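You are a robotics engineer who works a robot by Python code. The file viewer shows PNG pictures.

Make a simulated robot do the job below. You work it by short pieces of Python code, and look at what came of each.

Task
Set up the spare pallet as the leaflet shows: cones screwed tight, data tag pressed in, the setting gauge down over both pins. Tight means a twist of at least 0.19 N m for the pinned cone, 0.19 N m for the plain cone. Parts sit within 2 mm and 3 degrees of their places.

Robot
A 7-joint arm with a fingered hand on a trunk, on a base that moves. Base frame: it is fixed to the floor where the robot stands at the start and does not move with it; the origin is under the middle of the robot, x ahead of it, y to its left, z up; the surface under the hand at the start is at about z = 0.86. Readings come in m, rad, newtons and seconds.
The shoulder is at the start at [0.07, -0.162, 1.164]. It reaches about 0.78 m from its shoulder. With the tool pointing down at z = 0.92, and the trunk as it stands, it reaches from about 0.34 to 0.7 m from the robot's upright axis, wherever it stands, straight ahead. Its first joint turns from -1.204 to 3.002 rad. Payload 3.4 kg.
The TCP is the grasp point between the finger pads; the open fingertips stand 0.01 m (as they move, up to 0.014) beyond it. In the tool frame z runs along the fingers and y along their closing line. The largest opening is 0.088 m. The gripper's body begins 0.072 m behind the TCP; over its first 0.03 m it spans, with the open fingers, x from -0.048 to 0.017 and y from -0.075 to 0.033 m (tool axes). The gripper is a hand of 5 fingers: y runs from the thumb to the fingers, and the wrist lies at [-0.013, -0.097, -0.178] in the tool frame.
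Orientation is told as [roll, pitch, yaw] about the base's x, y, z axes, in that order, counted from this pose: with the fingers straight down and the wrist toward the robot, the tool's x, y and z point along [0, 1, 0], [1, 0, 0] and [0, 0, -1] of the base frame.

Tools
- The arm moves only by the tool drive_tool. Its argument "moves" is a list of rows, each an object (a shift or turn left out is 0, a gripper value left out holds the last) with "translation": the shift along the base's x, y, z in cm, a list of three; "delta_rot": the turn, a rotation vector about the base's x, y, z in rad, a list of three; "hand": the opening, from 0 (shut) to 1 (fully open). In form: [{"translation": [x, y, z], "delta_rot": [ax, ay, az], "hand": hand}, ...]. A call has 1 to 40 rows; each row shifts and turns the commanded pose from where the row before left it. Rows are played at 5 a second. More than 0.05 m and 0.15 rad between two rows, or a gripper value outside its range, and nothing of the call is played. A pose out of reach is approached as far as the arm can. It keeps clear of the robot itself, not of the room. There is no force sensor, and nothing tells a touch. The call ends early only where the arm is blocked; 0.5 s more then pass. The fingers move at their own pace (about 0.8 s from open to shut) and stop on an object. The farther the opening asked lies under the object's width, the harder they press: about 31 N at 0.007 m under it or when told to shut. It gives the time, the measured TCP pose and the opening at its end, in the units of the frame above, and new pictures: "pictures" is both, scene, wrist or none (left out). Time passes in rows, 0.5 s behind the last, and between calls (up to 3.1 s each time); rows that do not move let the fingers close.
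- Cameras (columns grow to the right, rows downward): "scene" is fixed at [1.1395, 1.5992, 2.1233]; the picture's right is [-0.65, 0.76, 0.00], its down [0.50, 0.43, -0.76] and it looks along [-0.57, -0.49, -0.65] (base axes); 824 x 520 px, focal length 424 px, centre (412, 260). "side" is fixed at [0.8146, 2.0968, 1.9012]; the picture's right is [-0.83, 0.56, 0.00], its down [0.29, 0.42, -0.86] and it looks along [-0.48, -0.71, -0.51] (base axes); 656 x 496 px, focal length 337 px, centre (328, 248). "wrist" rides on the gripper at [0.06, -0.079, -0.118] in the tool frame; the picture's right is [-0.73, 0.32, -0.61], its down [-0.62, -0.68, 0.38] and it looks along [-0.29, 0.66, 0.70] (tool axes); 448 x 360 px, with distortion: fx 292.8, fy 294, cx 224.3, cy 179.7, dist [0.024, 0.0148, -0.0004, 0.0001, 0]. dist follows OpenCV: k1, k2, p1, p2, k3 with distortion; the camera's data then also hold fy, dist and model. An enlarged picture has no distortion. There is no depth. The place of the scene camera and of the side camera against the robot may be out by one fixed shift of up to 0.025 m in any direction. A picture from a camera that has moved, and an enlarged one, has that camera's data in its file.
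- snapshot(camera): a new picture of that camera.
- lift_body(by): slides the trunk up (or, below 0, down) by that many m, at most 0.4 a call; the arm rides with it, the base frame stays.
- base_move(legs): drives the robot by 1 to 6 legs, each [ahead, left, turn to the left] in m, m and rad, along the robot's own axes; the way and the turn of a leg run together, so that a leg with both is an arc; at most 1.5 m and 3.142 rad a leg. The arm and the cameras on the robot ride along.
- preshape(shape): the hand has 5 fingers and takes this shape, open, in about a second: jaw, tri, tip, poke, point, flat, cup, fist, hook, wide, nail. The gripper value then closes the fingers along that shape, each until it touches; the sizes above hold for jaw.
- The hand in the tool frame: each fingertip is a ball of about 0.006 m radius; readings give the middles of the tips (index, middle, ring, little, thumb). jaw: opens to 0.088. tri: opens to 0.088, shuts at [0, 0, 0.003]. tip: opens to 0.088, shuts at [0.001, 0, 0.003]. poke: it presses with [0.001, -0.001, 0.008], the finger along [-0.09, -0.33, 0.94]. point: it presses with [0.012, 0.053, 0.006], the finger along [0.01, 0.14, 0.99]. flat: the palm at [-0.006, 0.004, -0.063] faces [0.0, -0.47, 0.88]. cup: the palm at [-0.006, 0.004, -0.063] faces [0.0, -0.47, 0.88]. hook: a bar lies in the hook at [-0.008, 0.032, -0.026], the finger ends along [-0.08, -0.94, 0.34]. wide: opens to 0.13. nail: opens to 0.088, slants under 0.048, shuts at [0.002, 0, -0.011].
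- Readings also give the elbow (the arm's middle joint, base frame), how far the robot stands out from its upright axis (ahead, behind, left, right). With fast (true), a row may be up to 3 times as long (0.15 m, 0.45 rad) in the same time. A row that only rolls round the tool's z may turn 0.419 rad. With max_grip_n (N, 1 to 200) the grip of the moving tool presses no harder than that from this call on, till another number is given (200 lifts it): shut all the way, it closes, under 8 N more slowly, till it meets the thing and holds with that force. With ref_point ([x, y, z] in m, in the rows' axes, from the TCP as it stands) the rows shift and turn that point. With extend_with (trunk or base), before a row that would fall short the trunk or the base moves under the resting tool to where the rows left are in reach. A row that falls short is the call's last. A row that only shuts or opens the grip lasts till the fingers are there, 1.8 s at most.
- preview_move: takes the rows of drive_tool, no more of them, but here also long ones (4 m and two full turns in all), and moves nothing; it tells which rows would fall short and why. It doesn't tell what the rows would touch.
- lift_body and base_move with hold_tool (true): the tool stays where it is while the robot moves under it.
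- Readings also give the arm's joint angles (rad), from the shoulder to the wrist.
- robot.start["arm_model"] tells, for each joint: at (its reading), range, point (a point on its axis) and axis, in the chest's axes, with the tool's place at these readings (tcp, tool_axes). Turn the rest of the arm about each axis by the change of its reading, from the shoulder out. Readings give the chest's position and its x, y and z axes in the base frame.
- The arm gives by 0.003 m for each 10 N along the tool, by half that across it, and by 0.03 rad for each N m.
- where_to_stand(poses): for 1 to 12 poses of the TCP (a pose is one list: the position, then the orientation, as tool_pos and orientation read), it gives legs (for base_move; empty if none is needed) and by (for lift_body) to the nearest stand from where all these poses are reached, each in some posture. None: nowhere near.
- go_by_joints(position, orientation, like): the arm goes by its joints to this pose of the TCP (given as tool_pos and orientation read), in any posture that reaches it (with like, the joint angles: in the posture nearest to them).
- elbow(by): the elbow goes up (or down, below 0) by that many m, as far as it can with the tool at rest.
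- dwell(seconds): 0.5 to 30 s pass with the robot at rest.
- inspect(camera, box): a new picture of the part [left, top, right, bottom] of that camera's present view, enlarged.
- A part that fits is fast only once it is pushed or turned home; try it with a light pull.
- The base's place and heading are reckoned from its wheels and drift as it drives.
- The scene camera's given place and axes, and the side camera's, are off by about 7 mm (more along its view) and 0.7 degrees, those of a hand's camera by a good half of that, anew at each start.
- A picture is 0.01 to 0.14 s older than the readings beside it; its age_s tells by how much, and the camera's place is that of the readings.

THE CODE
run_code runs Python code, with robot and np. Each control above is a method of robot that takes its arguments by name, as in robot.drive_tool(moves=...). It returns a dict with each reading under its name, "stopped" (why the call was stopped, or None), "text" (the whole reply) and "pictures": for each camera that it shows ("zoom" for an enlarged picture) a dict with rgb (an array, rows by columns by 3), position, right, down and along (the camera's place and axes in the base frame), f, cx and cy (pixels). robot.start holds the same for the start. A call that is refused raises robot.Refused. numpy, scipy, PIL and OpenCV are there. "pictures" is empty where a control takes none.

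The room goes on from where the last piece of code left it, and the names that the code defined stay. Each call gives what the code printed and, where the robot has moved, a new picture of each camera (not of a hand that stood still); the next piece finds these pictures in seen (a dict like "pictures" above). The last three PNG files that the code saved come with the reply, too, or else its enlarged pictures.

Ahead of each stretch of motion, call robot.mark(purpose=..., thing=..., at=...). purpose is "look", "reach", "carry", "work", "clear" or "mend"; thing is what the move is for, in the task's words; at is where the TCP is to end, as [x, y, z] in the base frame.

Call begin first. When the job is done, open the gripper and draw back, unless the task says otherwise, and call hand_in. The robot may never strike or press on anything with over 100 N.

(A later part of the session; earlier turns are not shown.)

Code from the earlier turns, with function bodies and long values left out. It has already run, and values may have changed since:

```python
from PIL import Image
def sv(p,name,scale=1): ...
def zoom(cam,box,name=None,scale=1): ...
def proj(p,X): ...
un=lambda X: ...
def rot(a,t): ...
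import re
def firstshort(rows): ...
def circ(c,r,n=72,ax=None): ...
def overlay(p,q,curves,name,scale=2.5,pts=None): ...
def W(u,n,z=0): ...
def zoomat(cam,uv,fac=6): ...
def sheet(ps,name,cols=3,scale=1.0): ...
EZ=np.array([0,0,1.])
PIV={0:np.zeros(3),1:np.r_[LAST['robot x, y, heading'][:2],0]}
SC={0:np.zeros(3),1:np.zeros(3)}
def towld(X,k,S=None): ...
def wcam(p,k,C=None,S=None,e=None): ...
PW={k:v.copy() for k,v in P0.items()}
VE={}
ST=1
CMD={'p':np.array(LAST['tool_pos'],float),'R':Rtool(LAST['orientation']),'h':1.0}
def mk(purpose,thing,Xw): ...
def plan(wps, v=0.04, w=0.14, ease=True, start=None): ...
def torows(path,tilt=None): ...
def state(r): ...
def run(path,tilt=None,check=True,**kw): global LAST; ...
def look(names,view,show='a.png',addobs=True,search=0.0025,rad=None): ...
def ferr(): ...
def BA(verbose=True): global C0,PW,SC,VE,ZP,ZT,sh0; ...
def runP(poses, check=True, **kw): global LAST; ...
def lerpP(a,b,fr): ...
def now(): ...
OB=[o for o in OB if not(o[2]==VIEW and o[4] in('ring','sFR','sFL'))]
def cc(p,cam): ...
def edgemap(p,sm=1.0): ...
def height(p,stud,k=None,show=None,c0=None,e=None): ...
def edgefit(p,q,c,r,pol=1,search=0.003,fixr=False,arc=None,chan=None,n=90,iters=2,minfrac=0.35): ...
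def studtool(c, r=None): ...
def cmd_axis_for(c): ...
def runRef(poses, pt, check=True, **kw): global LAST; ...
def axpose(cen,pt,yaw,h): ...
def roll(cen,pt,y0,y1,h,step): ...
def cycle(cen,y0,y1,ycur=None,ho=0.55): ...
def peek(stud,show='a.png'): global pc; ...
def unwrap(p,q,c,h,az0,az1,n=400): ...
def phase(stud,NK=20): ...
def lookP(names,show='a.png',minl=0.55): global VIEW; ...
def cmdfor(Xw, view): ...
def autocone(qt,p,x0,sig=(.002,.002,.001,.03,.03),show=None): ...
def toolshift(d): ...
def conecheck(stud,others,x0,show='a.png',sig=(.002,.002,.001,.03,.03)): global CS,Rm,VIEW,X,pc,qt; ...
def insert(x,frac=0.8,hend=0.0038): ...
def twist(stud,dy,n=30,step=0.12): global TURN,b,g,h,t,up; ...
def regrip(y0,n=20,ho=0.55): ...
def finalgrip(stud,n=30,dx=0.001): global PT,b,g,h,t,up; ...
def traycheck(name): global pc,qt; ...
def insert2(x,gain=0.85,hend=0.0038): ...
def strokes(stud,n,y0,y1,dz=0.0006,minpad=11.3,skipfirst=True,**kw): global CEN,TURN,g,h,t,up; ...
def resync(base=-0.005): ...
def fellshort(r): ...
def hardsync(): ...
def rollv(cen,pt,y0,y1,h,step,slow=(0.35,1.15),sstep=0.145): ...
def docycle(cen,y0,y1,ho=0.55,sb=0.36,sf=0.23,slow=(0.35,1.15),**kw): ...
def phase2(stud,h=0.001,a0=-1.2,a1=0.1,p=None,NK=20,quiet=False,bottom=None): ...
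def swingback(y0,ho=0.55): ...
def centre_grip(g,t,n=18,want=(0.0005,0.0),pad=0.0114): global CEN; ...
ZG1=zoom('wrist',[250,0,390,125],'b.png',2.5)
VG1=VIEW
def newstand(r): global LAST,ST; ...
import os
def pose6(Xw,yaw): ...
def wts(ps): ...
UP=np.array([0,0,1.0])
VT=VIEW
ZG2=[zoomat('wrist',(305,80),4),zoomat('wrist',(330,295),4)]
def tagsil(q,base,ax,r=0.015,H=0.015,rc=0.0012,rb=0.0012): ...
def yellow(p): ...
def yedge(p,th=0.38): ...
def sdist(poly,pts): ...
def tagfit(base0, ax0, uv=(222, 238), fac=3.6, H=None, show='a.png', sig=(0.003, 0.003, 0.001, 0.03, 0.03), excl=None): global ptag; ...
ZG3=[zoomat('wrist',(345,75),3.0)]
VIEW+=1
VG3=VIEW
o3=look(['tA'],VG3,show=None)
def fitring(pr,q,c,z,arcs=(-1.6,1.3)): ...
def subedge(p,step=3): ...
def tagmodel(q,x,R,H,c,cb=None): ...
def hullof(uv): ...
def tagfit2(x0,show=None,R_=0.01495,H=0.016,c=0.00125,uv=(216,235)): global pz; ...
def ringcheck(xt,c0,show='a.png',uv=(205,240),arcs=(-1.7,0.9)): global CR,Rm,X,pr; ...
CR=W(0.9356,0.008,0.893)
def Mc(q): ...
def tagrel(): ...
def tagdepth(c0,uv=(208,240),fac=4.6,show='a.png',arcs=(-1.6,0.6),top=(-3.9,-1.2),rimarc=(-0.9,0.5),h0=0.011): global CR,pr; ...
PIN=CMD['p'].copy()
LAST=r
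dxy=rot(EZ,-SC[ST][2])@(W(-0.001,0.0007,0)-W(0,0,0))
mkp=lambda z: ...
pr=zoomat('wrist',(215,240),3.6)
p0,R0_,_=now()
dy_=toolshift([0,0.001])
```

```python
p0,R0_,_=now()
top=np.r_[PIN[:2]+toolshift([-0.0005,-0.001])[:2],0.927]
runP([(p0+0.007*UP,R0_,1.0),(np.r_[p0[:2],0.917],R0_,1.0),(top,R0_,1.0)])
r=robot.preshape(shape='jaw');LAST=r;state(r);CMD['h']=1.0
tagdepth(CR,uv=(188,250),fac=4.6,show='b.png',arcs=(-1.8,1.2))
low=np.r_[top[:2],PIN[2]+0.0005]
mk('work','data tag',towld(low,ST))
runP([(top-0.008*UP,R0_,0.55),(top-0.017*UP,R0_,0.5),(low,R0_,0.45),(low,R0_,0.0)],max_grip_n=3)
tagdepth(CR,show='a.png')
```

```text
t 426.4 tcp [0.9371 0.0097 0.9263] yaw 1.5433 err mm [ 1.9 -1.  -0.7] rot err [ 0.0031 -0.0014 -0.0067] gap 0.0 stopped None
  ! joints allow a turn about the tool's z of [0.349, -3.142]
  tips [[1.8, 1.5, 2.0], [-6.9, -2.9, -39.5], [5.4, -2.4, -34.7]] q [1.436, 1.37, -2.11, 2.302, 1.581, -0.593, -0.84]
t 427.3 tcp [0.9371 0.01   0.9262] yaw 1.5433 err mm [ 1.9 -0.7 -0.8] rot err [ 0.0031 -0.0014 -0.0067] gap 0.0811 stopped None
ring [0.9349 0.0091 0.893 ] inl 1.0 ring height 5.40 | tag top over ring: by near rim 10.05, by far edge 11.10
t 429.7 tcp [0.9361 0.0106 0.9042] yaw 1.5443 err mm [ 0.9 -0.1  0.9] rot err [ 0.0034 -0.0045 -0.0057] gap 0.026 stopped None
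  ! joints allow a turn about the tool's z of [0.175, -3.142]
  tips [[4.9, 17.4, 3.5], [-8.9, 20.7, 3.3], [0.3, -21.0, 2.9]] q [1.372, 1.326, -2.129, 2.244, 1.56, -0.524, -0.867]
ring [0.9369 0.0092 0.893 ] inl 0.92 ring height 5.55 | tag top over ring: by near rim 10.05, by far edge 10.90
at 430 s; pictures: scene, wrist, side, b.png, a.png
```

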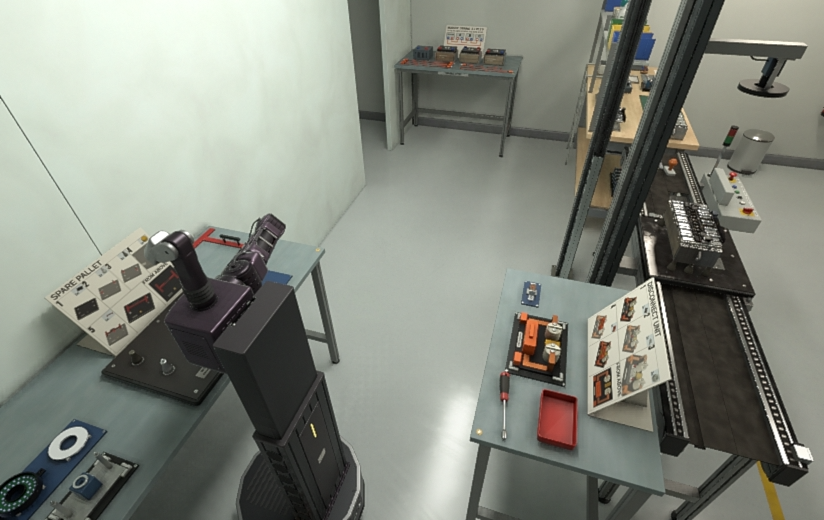

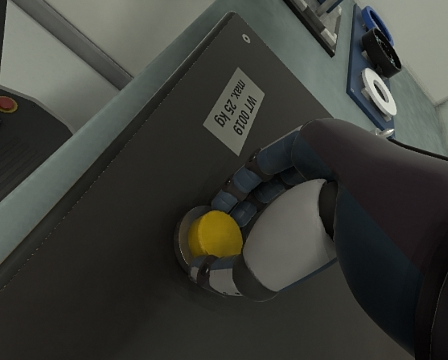

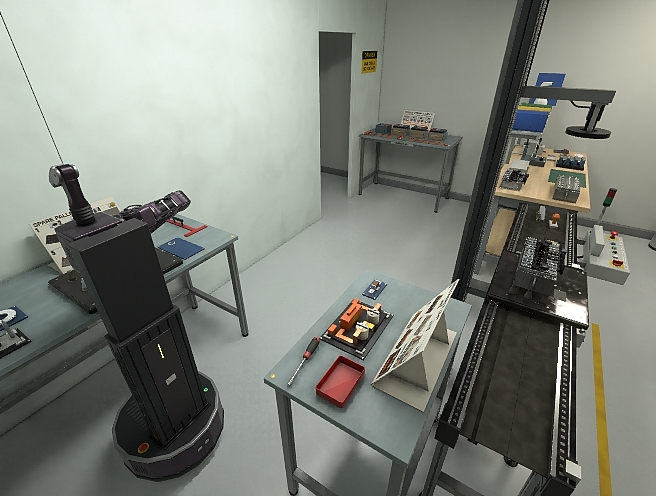

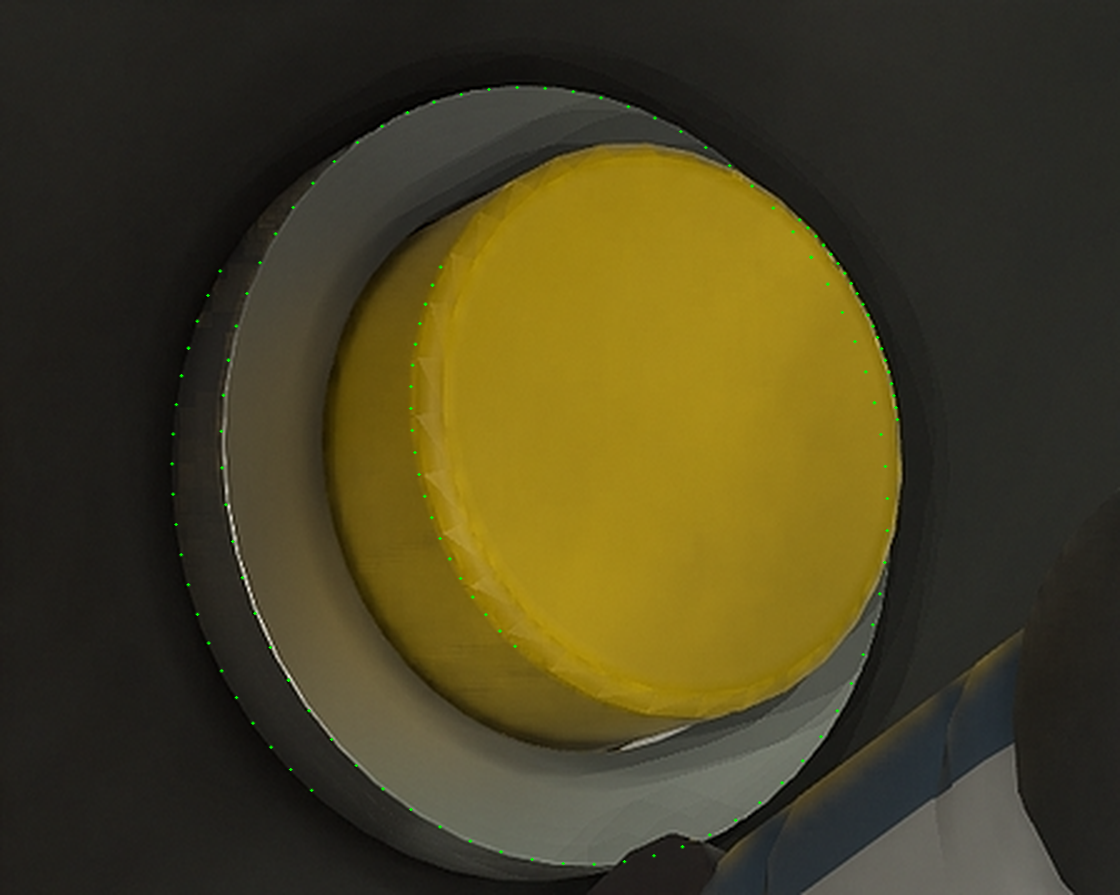

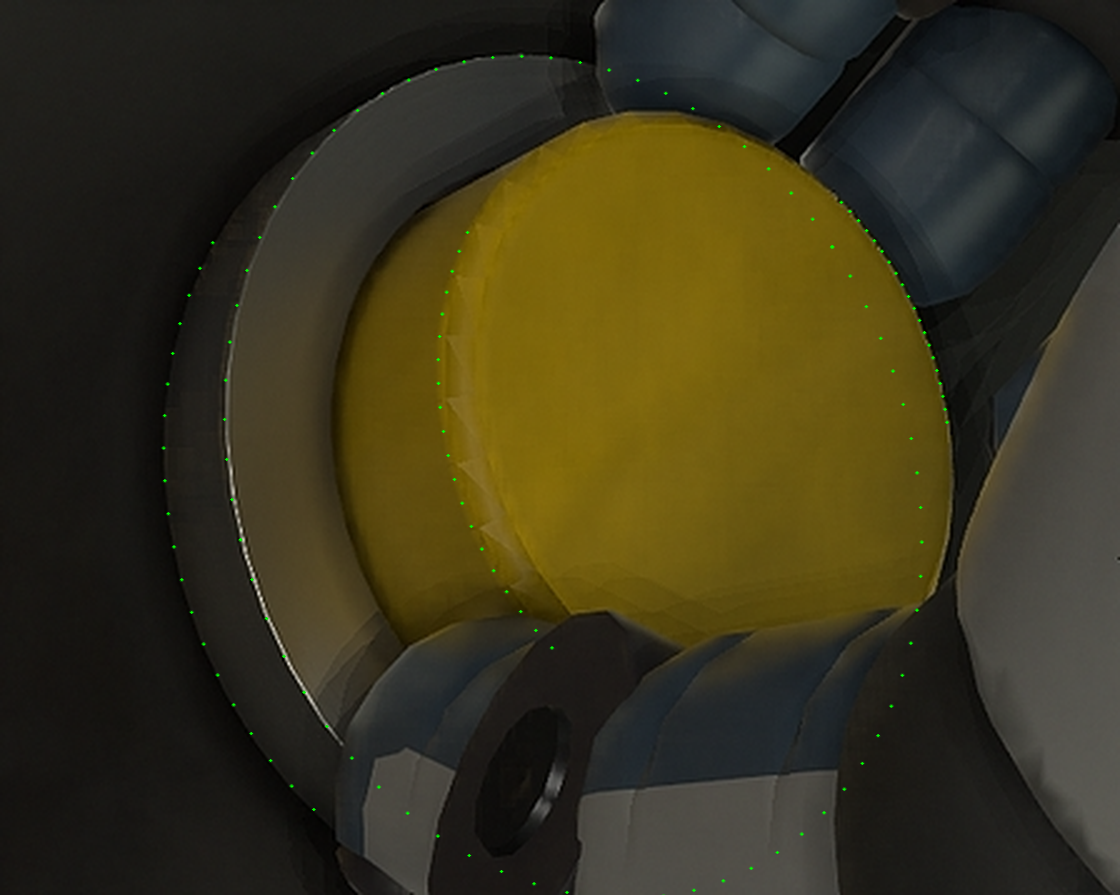

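```python
runP([(low+0.0015*UP,R0_,0.0),(low+0.003*UP,R0_,0.0)])
tagdepth(CR,show='a.png',h0=0.012)
```

```text
t 430.4 tcp [0.9352 0.0116 0.9057] yaw 1.5443 err mm [ 0.   0.9 -0.6] rot err [ 0.0052 -0.0037 -0.0057] gap 0.0237 stopped None
  ! joints allow a turn about the tool's z of [0.175, -3.142]
  tips [[4.9, 17.4, 3.5], [-8.6, 18.6, 3.1], [0.7, -19.8, 3.3]] q [1.377, 1.332, -2.126, 2.253, 1.555, -0.532, -0.857]
ring [0.9367 0.0093 0.893 ] inl 0.92 ring height 5.55 | tag top over ring: by near rim 10.15, by far edge 11.00
at 430 s; pictures: scene, wrist, side, a.png
```

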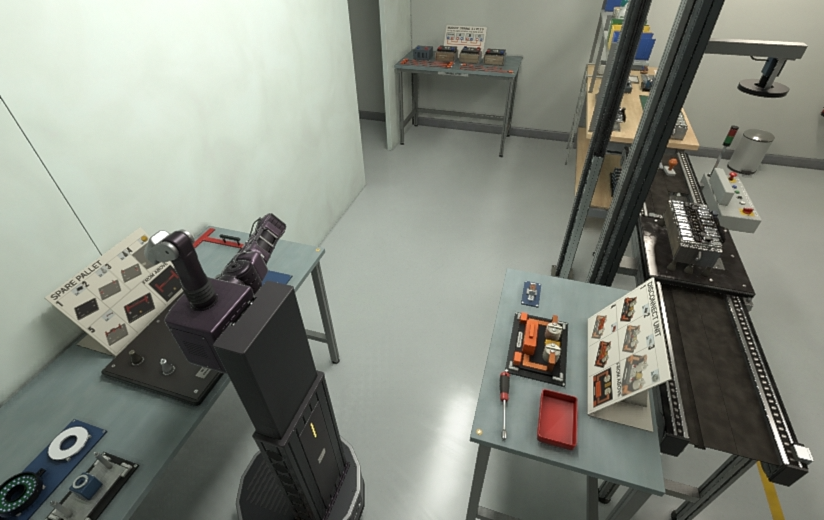

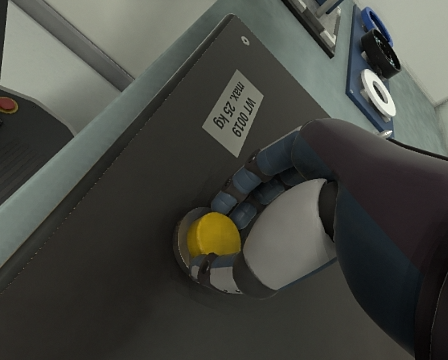

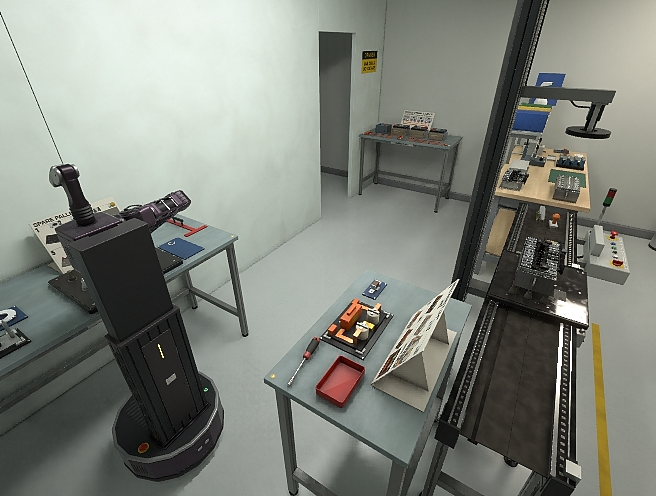

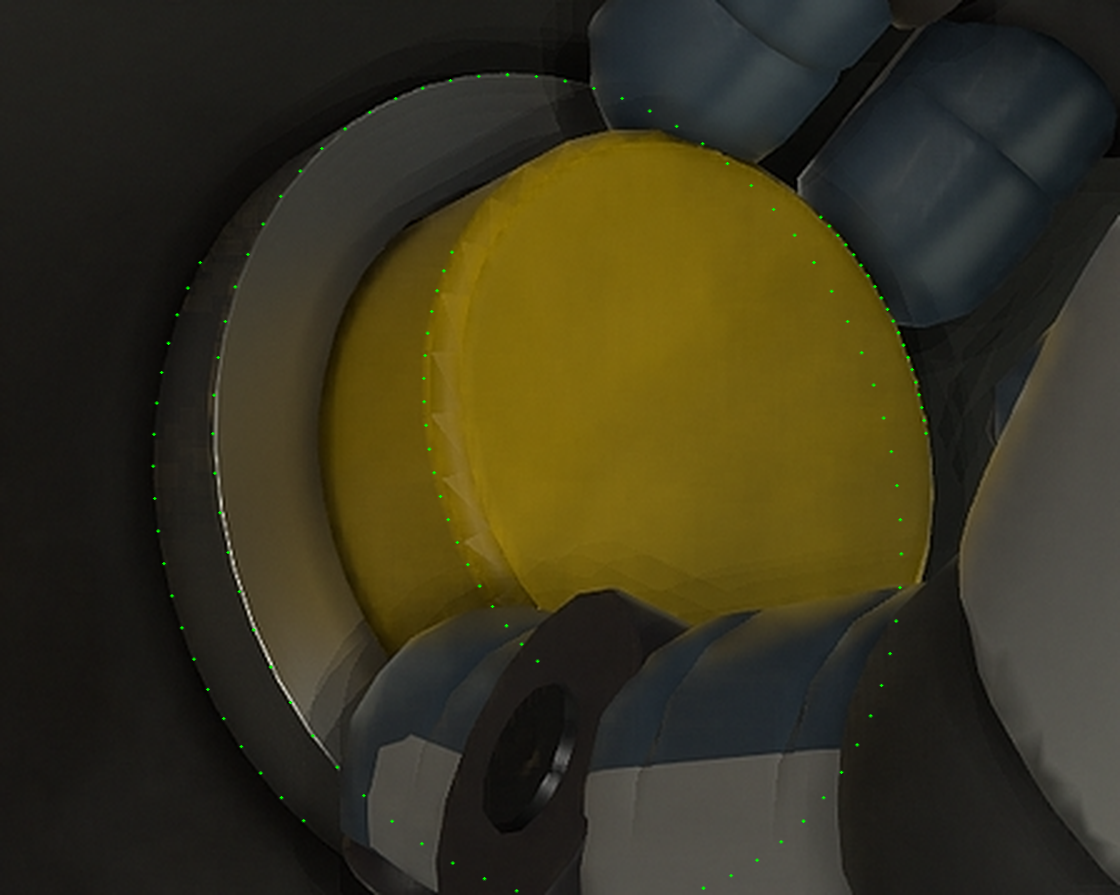

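```python
for cam in ('scene','side'):
    q=cc(seen[cam],cam);c_=un(q['position']);print(cam,c_)
    for nme in ('sFL','sBR'):
        P=un(np.r_[PW[nme][:2],0.945]);print('  ',nme,[ (P+(c_-P)*(z-P[2])/(c_[2]-P[2])).round(2).tolist() for z in (1.15,1.25,1.35,1.45)])
print('base',un(towld(PIV[ST],ST)))
ps=[]
for cam in ('scene','side'):
    q=cc(seen[cam],cam);ps.append(zoomat(cam,proj(q,W(0.413,-0.341,0.88))[0],6.5))
sheet(ps,'a.png',2,1.0);sheet([ZG1,ZG3[0]],'b.png',2,1.7);GF=ps
```

```text
scene [1.6783 0.9954 2.1192]
   sFL [[1.21, 0.1, 1.15], [1.26, 0.19, 1.25], [1.3, 0.28, 1.35], [1.35, 0.37, 1.45]]
   sBR [[0.92, -0.02, 1.15], [1.0, 0.09, 1.25], [1.08, 0.19, 1.35], [1.16, 0.3, 1.45]]
side [1.5686 1.5805 1.8921]
   sFL [[1.21, 0.27, 1.15], [1.26, 0.45, 1.25], [1.3, 0.62, 1.35], [1.35, 0.8, 1.45]]
   sBR [[0.94, 0.16, 1.15], [1.02, 0.35, 1.25], [1.11, 0.54, 1.35], [1.19, 0.74, 1.45]]
base [1.1147 0.2864 0.    ]
at 430 s; pictures: a.png, b.png
```

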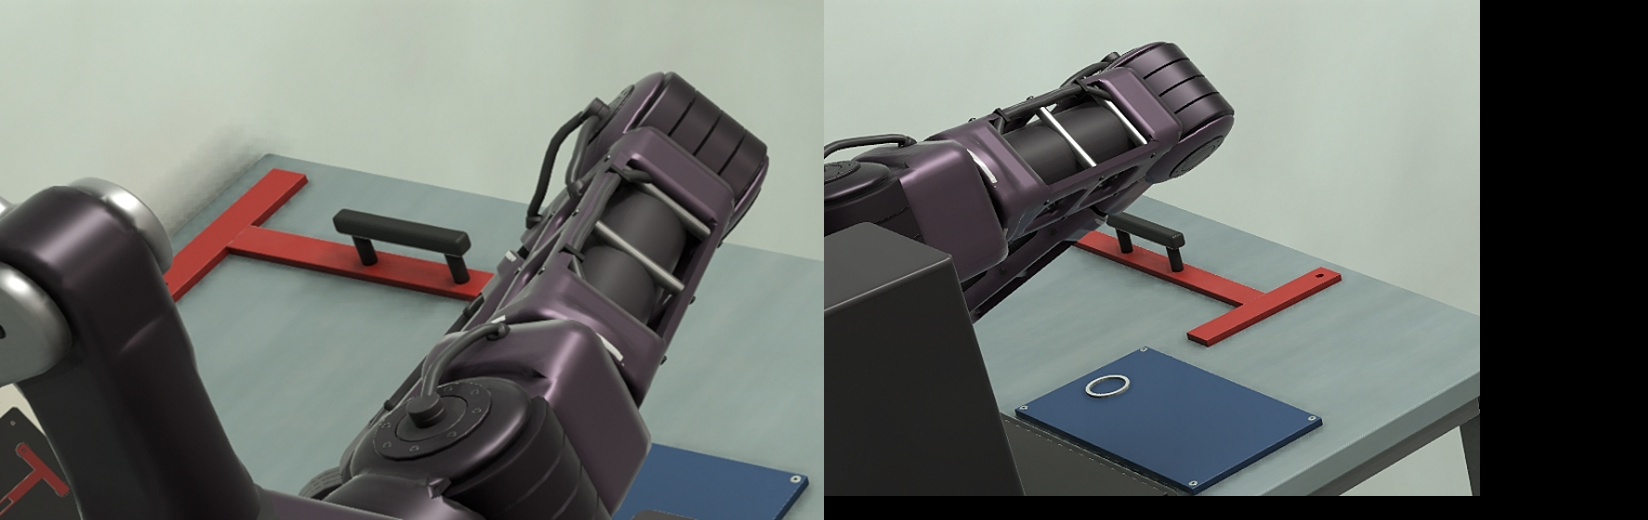

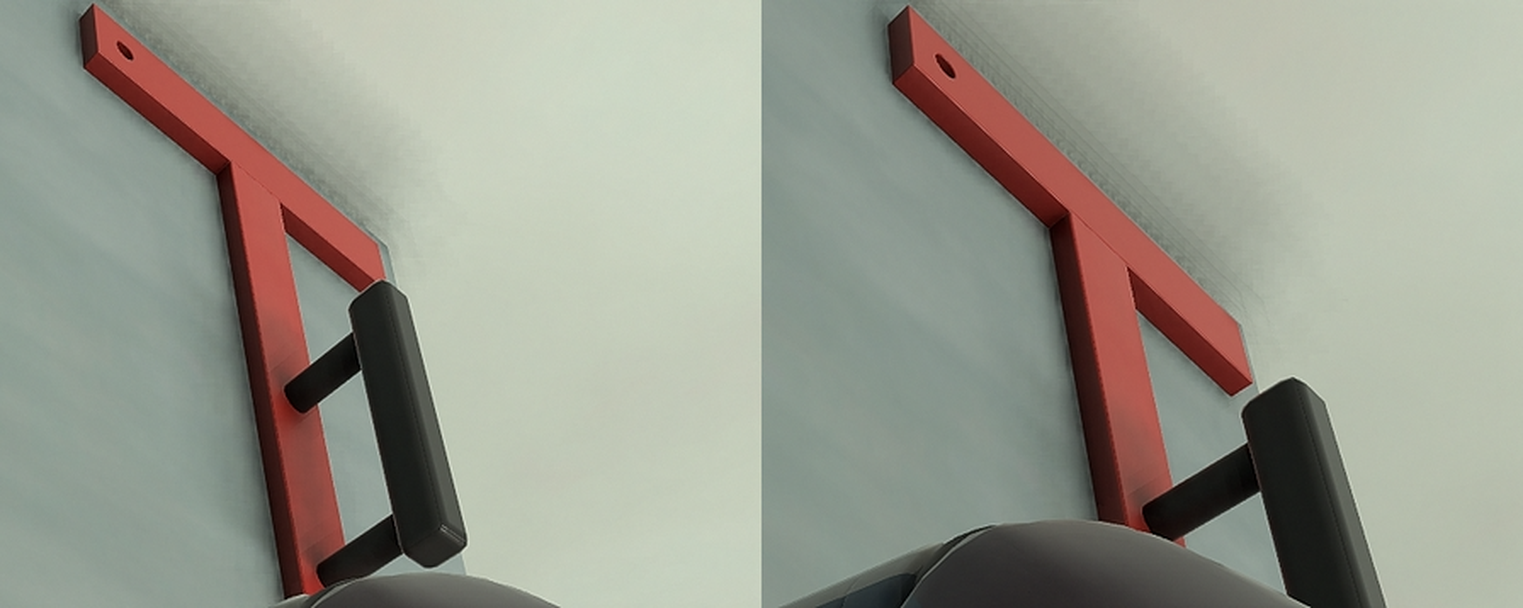

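```python
def gframe(x):
    # x: u,n,heading,ztop ; long axis ex (towards hole gh1), ey to its left
    c=W(x[0],x[1],x[3]);ah=W(0,-1,0)-W(0,0,0);Rg=rot(EZ,x[2])@np.stack([ah,np.cross(EZ,ah),EZ],1);return c,Rg
GD=dict(a=0.1725,b=0.0675,w=0.015,l=0.0825,t=0.008,hl=0.05,hw=0.007,h0=0.028,h1=0.042,px=0.035,pr=0.005,hr=0.004)
def gpts(D):
    a,b,w,l=D['a'],D['b'],D['w'],D['l']
    return np.array([[a+w,l],[a-w,l],[a-w,w],[-a+w,w],[-a+w,l],[-a-w,l],[-a-w,-l],[-a+w,-l],[-a+w,-w],[a-w,-w],[a-w,-l],[a+w,-l]])
def gcurves(c,Rg,D,step=0.003):
    P=gpts(D);out=[]
    def seg(A,B): n=max(2,int(np.linalg.norm(np.array(A)-B)/step));return np.linspace(A,B,n)
    for z in (0,-D['t']):
        out+= [seg(np.r_[P[i],z],np.r_[P[(i+1)%12],z]) for i in range(12)]
    for s in (1,-1): out.append(circ(np.array([s*D['a'],s*D['b'],0]),D['hr'],16));out.append(circ(np.array([s*D['px'],0,0]),D['pr'],16))
    for z in (D['h0'],D['h1']):
        Q=[[D['hl'],D['hw'],z],[-D['hl'],D['hw'],z],[-D['hl'],-D['hw'],z],[D['hl'],-D['hw'],z]]
        out+=[seg(Q[i],Q[(i+1)%4]) for i in range(4)]
    return [c+o_@Rg.T for o_ in out]
gx=np.array([0.4134,-0.340,0.01,0.869])
OB.append(o3['tA']);BA(False)
kG1=[o_[1] for o_ in OB if o_[0]=='wrist' and o_[2]==VG1];print(kG1,VG1 in VE)
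GV=[(ZG1,wcam(ZG1,kG1[0] if kG1 else 1,e=VE.get(VG1))),(ZG2[0],wcam(ZG2[0],2,e=VE[VT])),(ZG3[0],wcam(ZG3[0],2,e=VE[VG3])),(GF[0],cc(GF[0],'scene')),(GF[1],cc(GF[1],'side'))]
def gshow(views,c,Rg,D,name='a.png',cols=2,scale=1.8):
    ims=[]
    for p,q in views: overlay(p,q,gcurves(c,Rg,D),'_t.png',scale*448/p['rgb'].shape[1] if p['rgb'].shape[1]>448 else scale);ims.append(np.array(Image.open('_t.png')))
    os.remove('_t.png');sheet(ims,name,cols)
gshow([GV[0],GV[1],GV[3],GV[4]],*gframe(gx),GD)
```

```text
[1, 1] True
at 430 s; pictures: a.png
```

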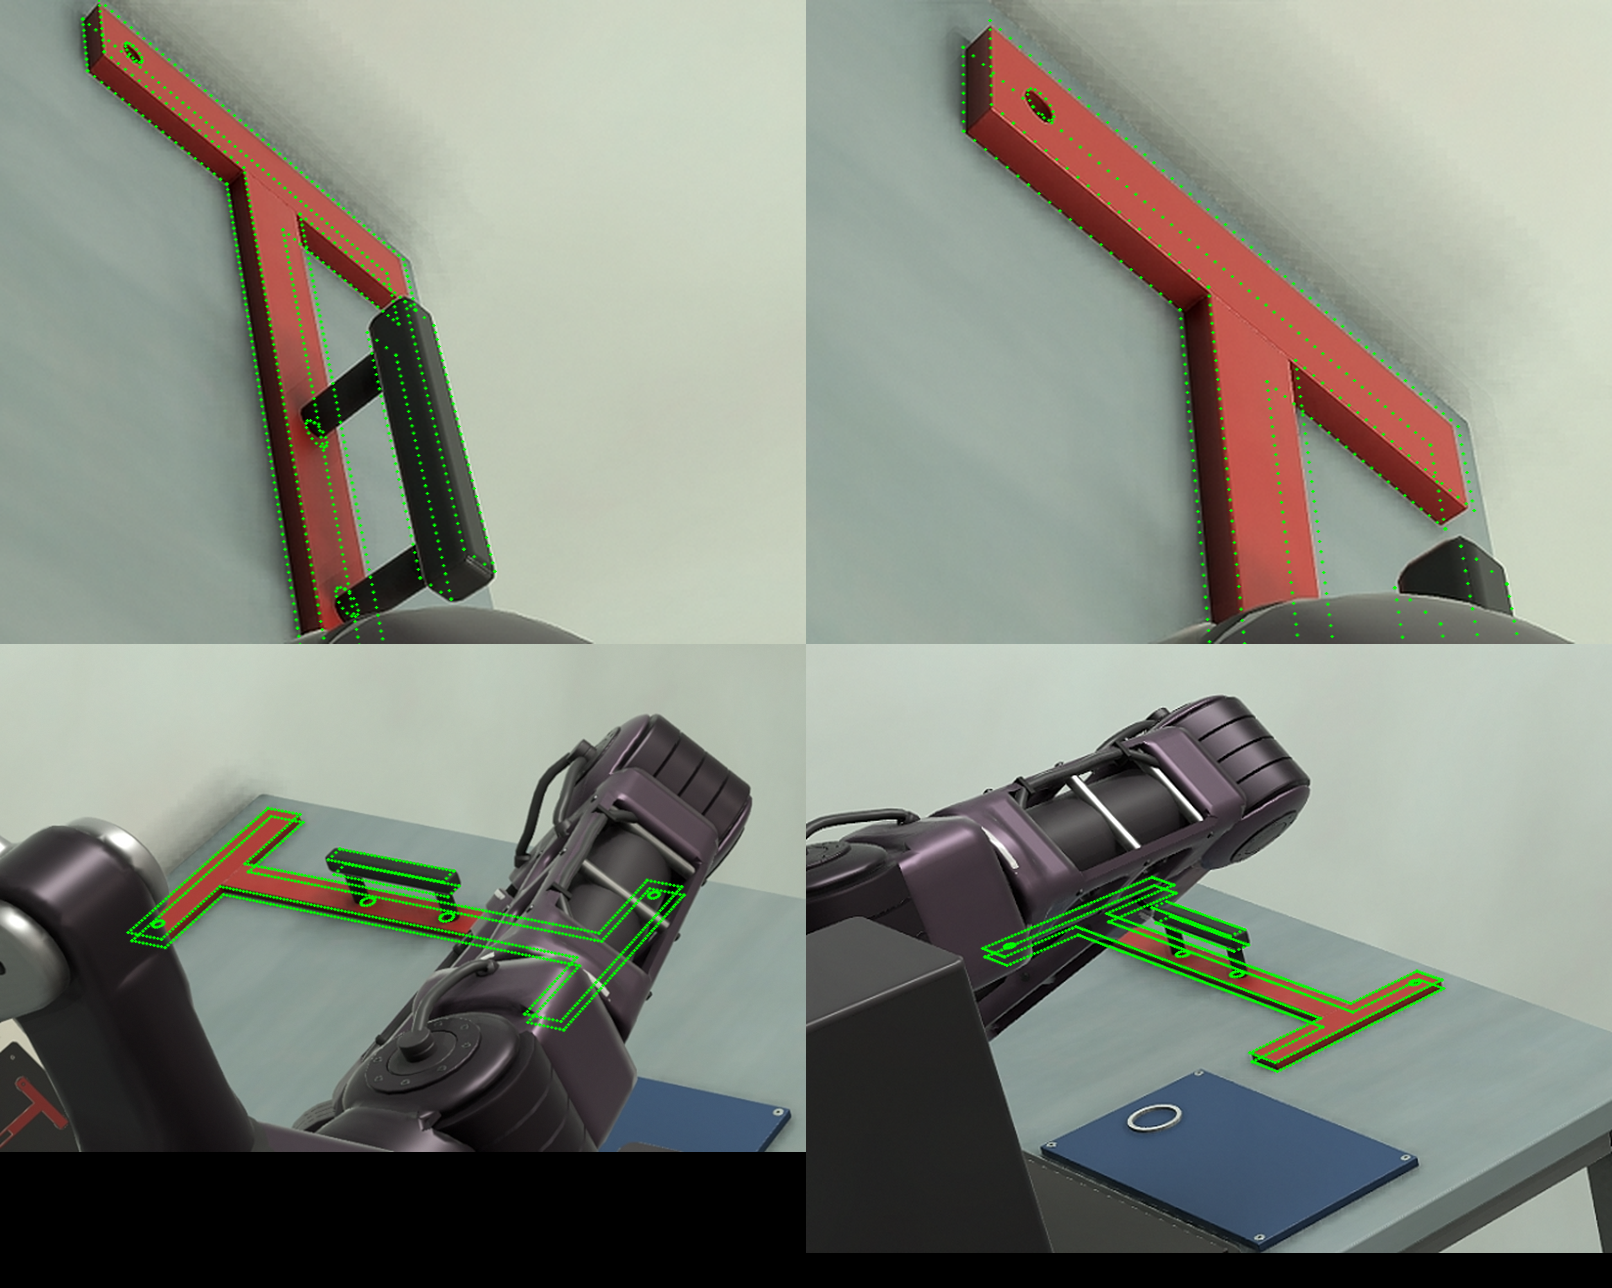

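```python
cur=towld(CMD['p'],ST);b_now=un(towld(PIV[ST],ST))
def hyp(ub,nb,yp,extra=0.0):
    d=W(b_now[0]-ub,b_now[1]-nb,0)-W(0,0,0);c0=np.r_[cur[:2],0.99]
    G=lambda u,n,z:W(u,n,z)+d
    s1=[(c0,CMD['yaw'],0.6)]
    s2=[(G(0.45,-0.22,1.0),yp if yp>0 else 0.0,0.6),(G(0.413,-0.34,0.96),yp,0.6),(G(0.413-extra,-0.34-extra,0.90),yp,0.6)]
    s3=[(G(0.413,-0.335,0.96),yp,0),(G(0.48,-0.2,1.02),yp*0.95,0),(G(0.72,-0.16,1.02),yp*0.4,0),(G(0.935,-0.161,1.01),0,0),(G(0.935+extra,-0.161+extra,0.975),0,0)]
    full=[];st=None
    for w_ in (s1,s2,s3):
        p_=plan(w_,v=0.1,w=0.3,start=st,ease=False);full+=p_;st=p_[-1]
    k,t_=firstshort(torows(full)[0]);return k,len(full),t_[:150] if k else 'ok'
for ub,nb in ((0.76,0.23),(0.72,0.23),(0.72,0.19),(0.76,0.286),(0.70,0.286)):
    for yp in (np.pi/2,-np.pi/2):
        print(ub,nb,round(yp,2),hyp(ub,nb,yp),hyp(ub,nb,yp,0.03)[0])
```

```text
0.76 0.23 1.57 (5, 14, 'would fall short: row 5, 6, 7 (row 5: joint 5, 6 at its end (1 is at the shoulder); short by 0.017 m and 0.0 rad; another posture of the arm reaches t') 5
0.76 0.23 -1.57 (None, 21, 'ok') 16
0.72 0.23 1.57 (5, 13, 'would fall short: row 5 (row 5: joint 5, 6 at its end (1 is at the shoulder); short by 0.041 m and 0.0 rad; another posture of the arm reaches the las') 5
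0.72 0.23 -1.57 (None, 21, 'ok') 22
0.72 0.19 1.57 (13, 13, 'would fall short: row 13 (row 13: joint 2, 6 at its end (1 is at the shoulder); short by 0.008 m and 0.017 rad; the last pose is in reach with the tru') 5
0.72 0.19 -1.57 (16, 21, 'would fall short: row 16, 17, 18, 21 (row 16: joint 3, 6, 7 at its end (1 is at the shoulder); short by 0.03 m and 0.07 rad; the last pose is in reach') 16
0.76 0.286 1.57 (5, 14, 'would fall short: row 5, 6, 7 (row 5: joint 5, 6 at its end (1 is at the shoulder); short by 0.057 m and 0.0 rad; another posture of the arm reaches t') 5
0.76 0.286 -1.57 (13, 21, 'would fall short: row 13 (row 13: the arm is stretched; short by 0.014 m and 0.017 rad; another posture of the arm reaches the last pose; with extend_') 13
0.7 0.286 1.57 (5, 14, 'would fall short: row 5, 6, 7 (row 5: joint 5, 6 at its end (1 is at the shoulder); short by 0.031 m and 0.0 rad; another posture of the arm reaches t') 5
0.7 0.286 -1.57 (None, 21, 'ok') 13
at 430 s; pictures: scene, wrist, side
```

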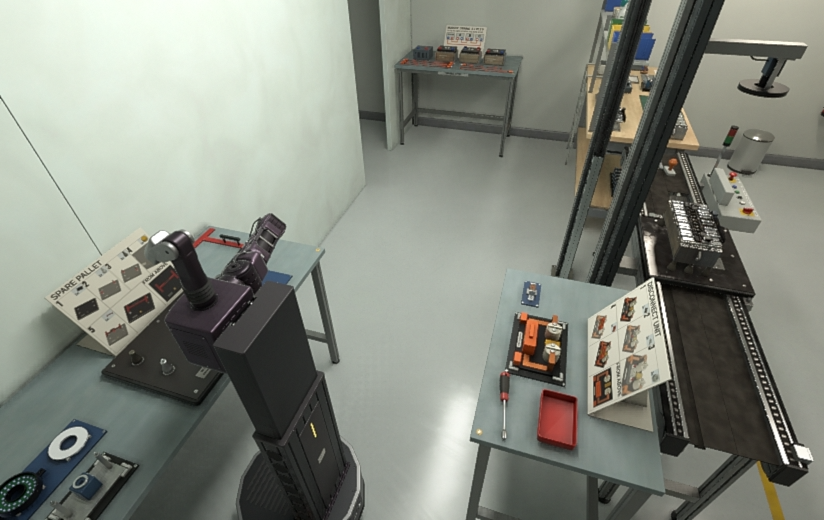

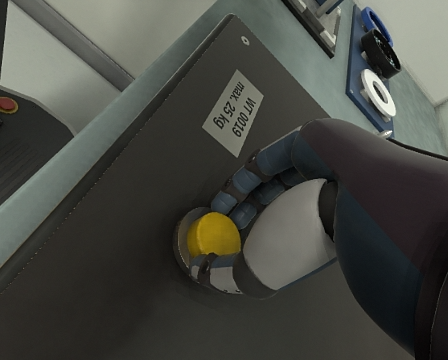

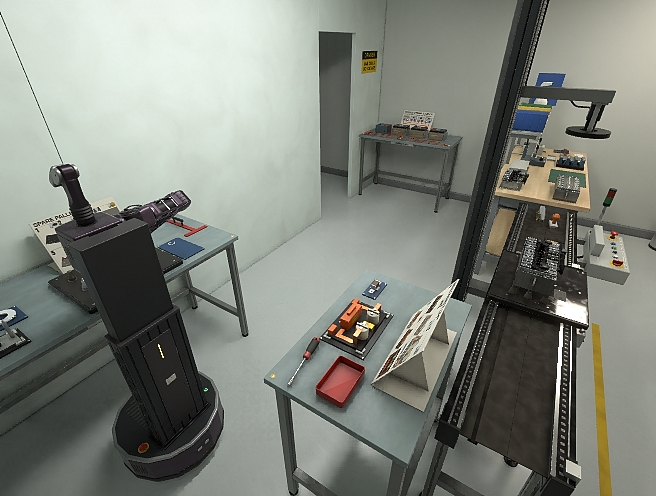

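```python
def hyp(ub,nb,yp=-np.pi/2,dz=0):
    d=W(b_now[0]-ub,b_now[1]-nb,dz)-W(0,0,0);c0=np.r_[cur[:2],0.99]
    G=lambda u,n,z:W(u,n,z)+d
    s1=[(c0,CMD['yaw'],0.6)]
    s2=[(G(0.48,-0.22,1.0),0.0 if yp<0 else yp,0.6),(G(0.413,-0.34,0.96),yp,0.6),(G(0.413,-0.34,0.903),yp,0.6)]
    s3=[(G(0.413,-0.335,0.945),yp,0),(G(0.44,-0.28,0.995),yp*0.75,0),(G(0.52,-0.225,1.02),yp*0.38,0),(G(0.70,-0.185,1.025),yp*0.07,0),(G(0.935,-0.161,1.015),0,0),(G(0.935,-0.161,0.978),0,0)]
    full=[];st=None
    for w_ in (s1,s2,s3):
        p_=plan(w_,v=0.06,w=0.22,start=st,ease=False);full+=p_;st=p_[-1]
    k,t_=firstshort(torows(full)[0])
    return 'ok' if k is None else '%d/%d %s'%(k,len(full),re.search(r'\(row \d+: ([^;(]*)',t_).group(1)[:22])
for nb in (0.17,0.20,0.23,0.26,0.29):
    print(nb,[hyp(ub,nb) for ub in (0.68,0.72,0.76,0.80,0.84)])
```

```text
0.17 ['30/31 the arm would meet the', '24/31 joint 4, 6 at its end ', '24/31 joint 4, 6 at its end ', '24/31 joint 4, 6 at its end ', '25/31 joint 4 at its end ']
0.2 ['30/31 joint 2, 6 at its end ', 'ok', 'ok', '26/31 joint 4, 6 at its end ', '26/31 joint 4 at its end ']
0.23 ['31/31 joint 2, 6 at its end ', 'ok', 'ok', 'ok', 'ok']
0.26 ['31/31 joint 2, 6 at its end ', 'ok', 'ok', 'ok', 'ok']
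0.29 ['18/31 the arm is stretched', '18/31 the arm is stretched', '18/31 the arm is stretched', '18/31 the arm is stretched', '17/31 the arm is stretched']
at 430 s; pictures: scene, wrist, side
```

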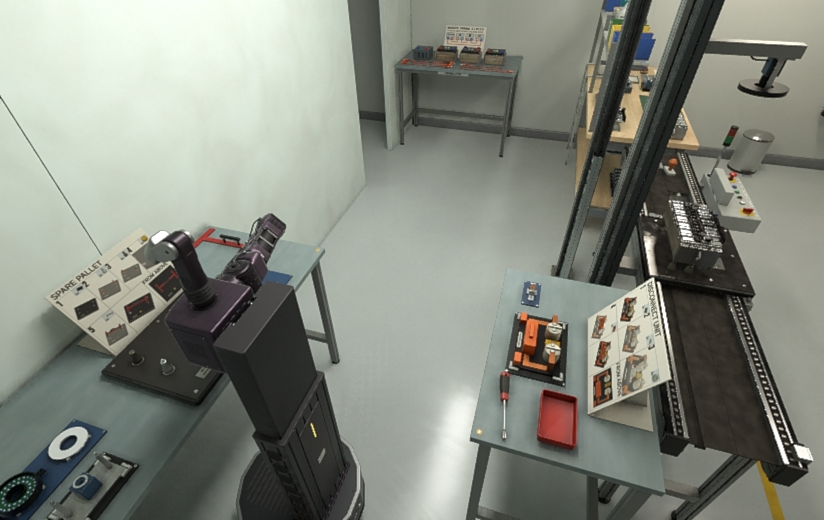

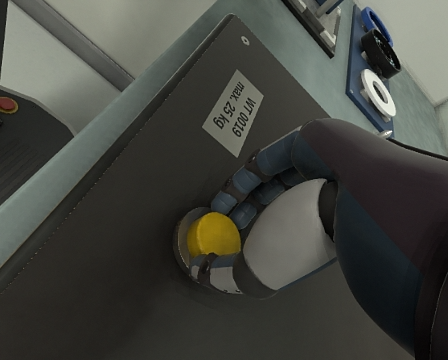

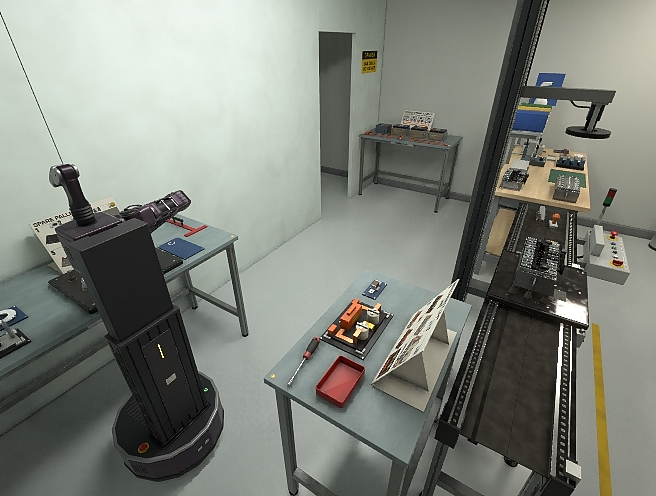

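```python
p0,R0_,_=now();y=CMD['yaw']
mk('clear','data tag',np.r_[cur[:2],0.99])
run([(p0,y,0.55),(p0+0.008*UP,y,0.6),(p0+0.035*UP,y,0.6),(np.r_[p0[:2],0.972],y,0.6),(np.r_[p0[:2],0.99],y,0.6)],max_grip_n=30)
tagdepth(CR,uv=(150,272),fac=5.5,show='a.png',arcs=(-1.8,1.8))
mk('reach','setting gauge',W(0.413,-0.34,0.906))
r=robot.base_move(legs=[[0.05,-0.35,0.0]]);newstand(r);print(r['stopped'])
```

```text
t 431.8 tcp [0.9353 0.0112 0.991 ] yaw 1.5467 err mm [-0.1  0.9  1. ] rot err [ 0.002  -0.0046 -0.0033] gap 0.0526 stopped None
  ! joints allow a turn about the tool's z of [0.349, -2.967]
ring [0.9358 0.0079 0.893 ] inl 1.0 ring height 5.35 | tag top over ring: by near rim 10.40, by far edge 11.70
t 434.5 tcp [ 0.5903 -0.0412  0.9909] yaw 1.5477 err mm [0. 0. 0.] rot err [-0.0006 -0.0035 -0.0023] gap 0.0526 stopped None
base [0.7667 0.2336 0.    ] 0.003697416480173077
None
at 434 s; pictures: scene, wrist, side, a.png
```

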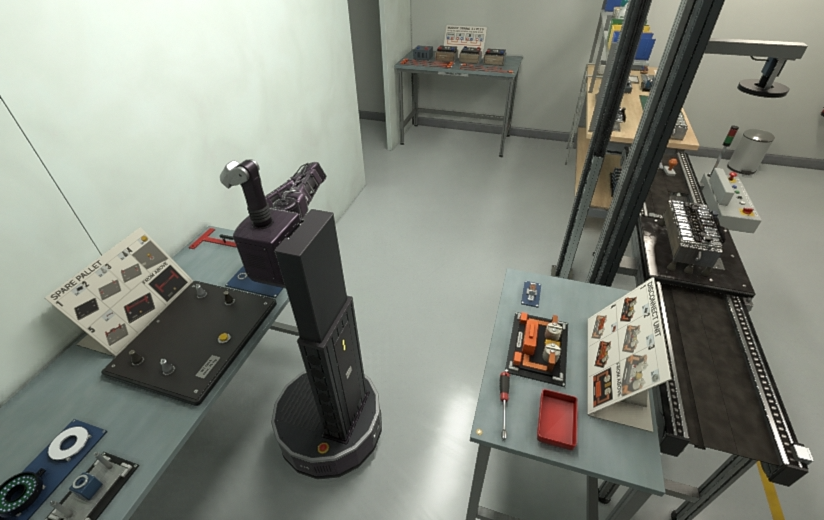

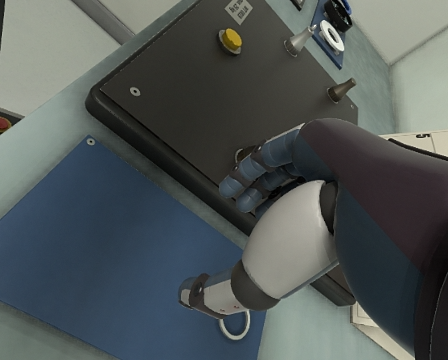

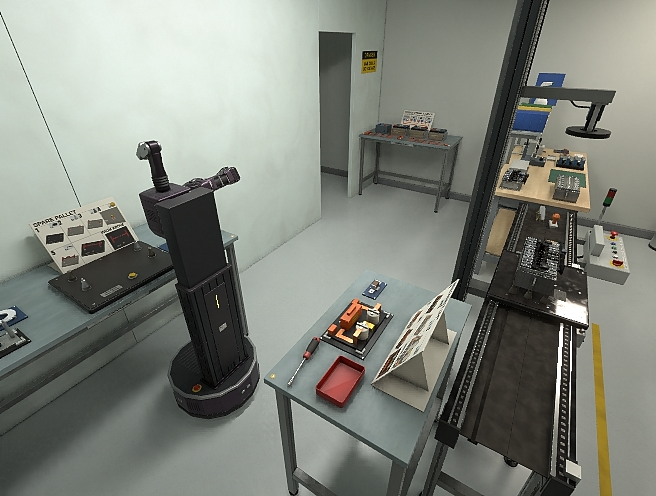

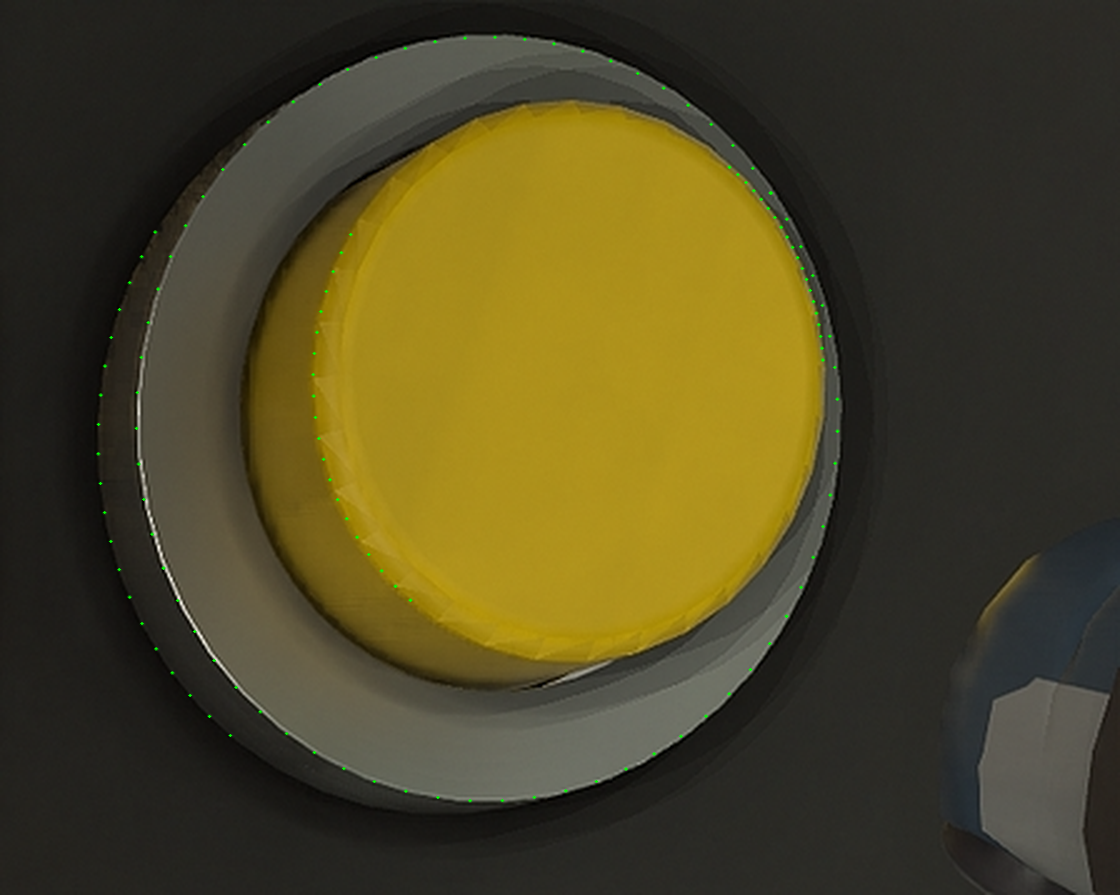

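```python
VIEW+=1;o=look(['c2','tB','tC','sFL','sBL'],VIEW,show='a.png',search=0.006)
PINPIC={}
for cam in ('scene','side'):
    q=cc(seen[cam],cam)
    for nme in ('sFL','sBR','sFR','sBL'):
        PINPIC[cam,nme]=zoomat(cam,proj(q,PW[nme]+0.04*UP)[0],14)
sheet([PINPIC[c_,n_] for c_ in ('scene','side') for n_ in ('sFL','sBR')],'b.png',2,0.9)
zoom('scene',[40,220,290,410],'c.png',1.6);print(PINPIC['scene','sFL']['f'],PINPIC['scene','sFL']['rgb'].shape)
```

```text
c2 d mm [5.7 0.2] r 0.0051 inl 1.0
tB d mm [ 5.3 -0.5] r 0.0034 inl 1.0
sFL d mm [ 4.9 -1.3] r 0.0189 inl 0.53
sBL d mm [ 5.6 -1. ] r 0.0189 inl 0.49
5924.0 (520, 824, 3)
at 434 s; pictures: a.png, b.png, c.png
```

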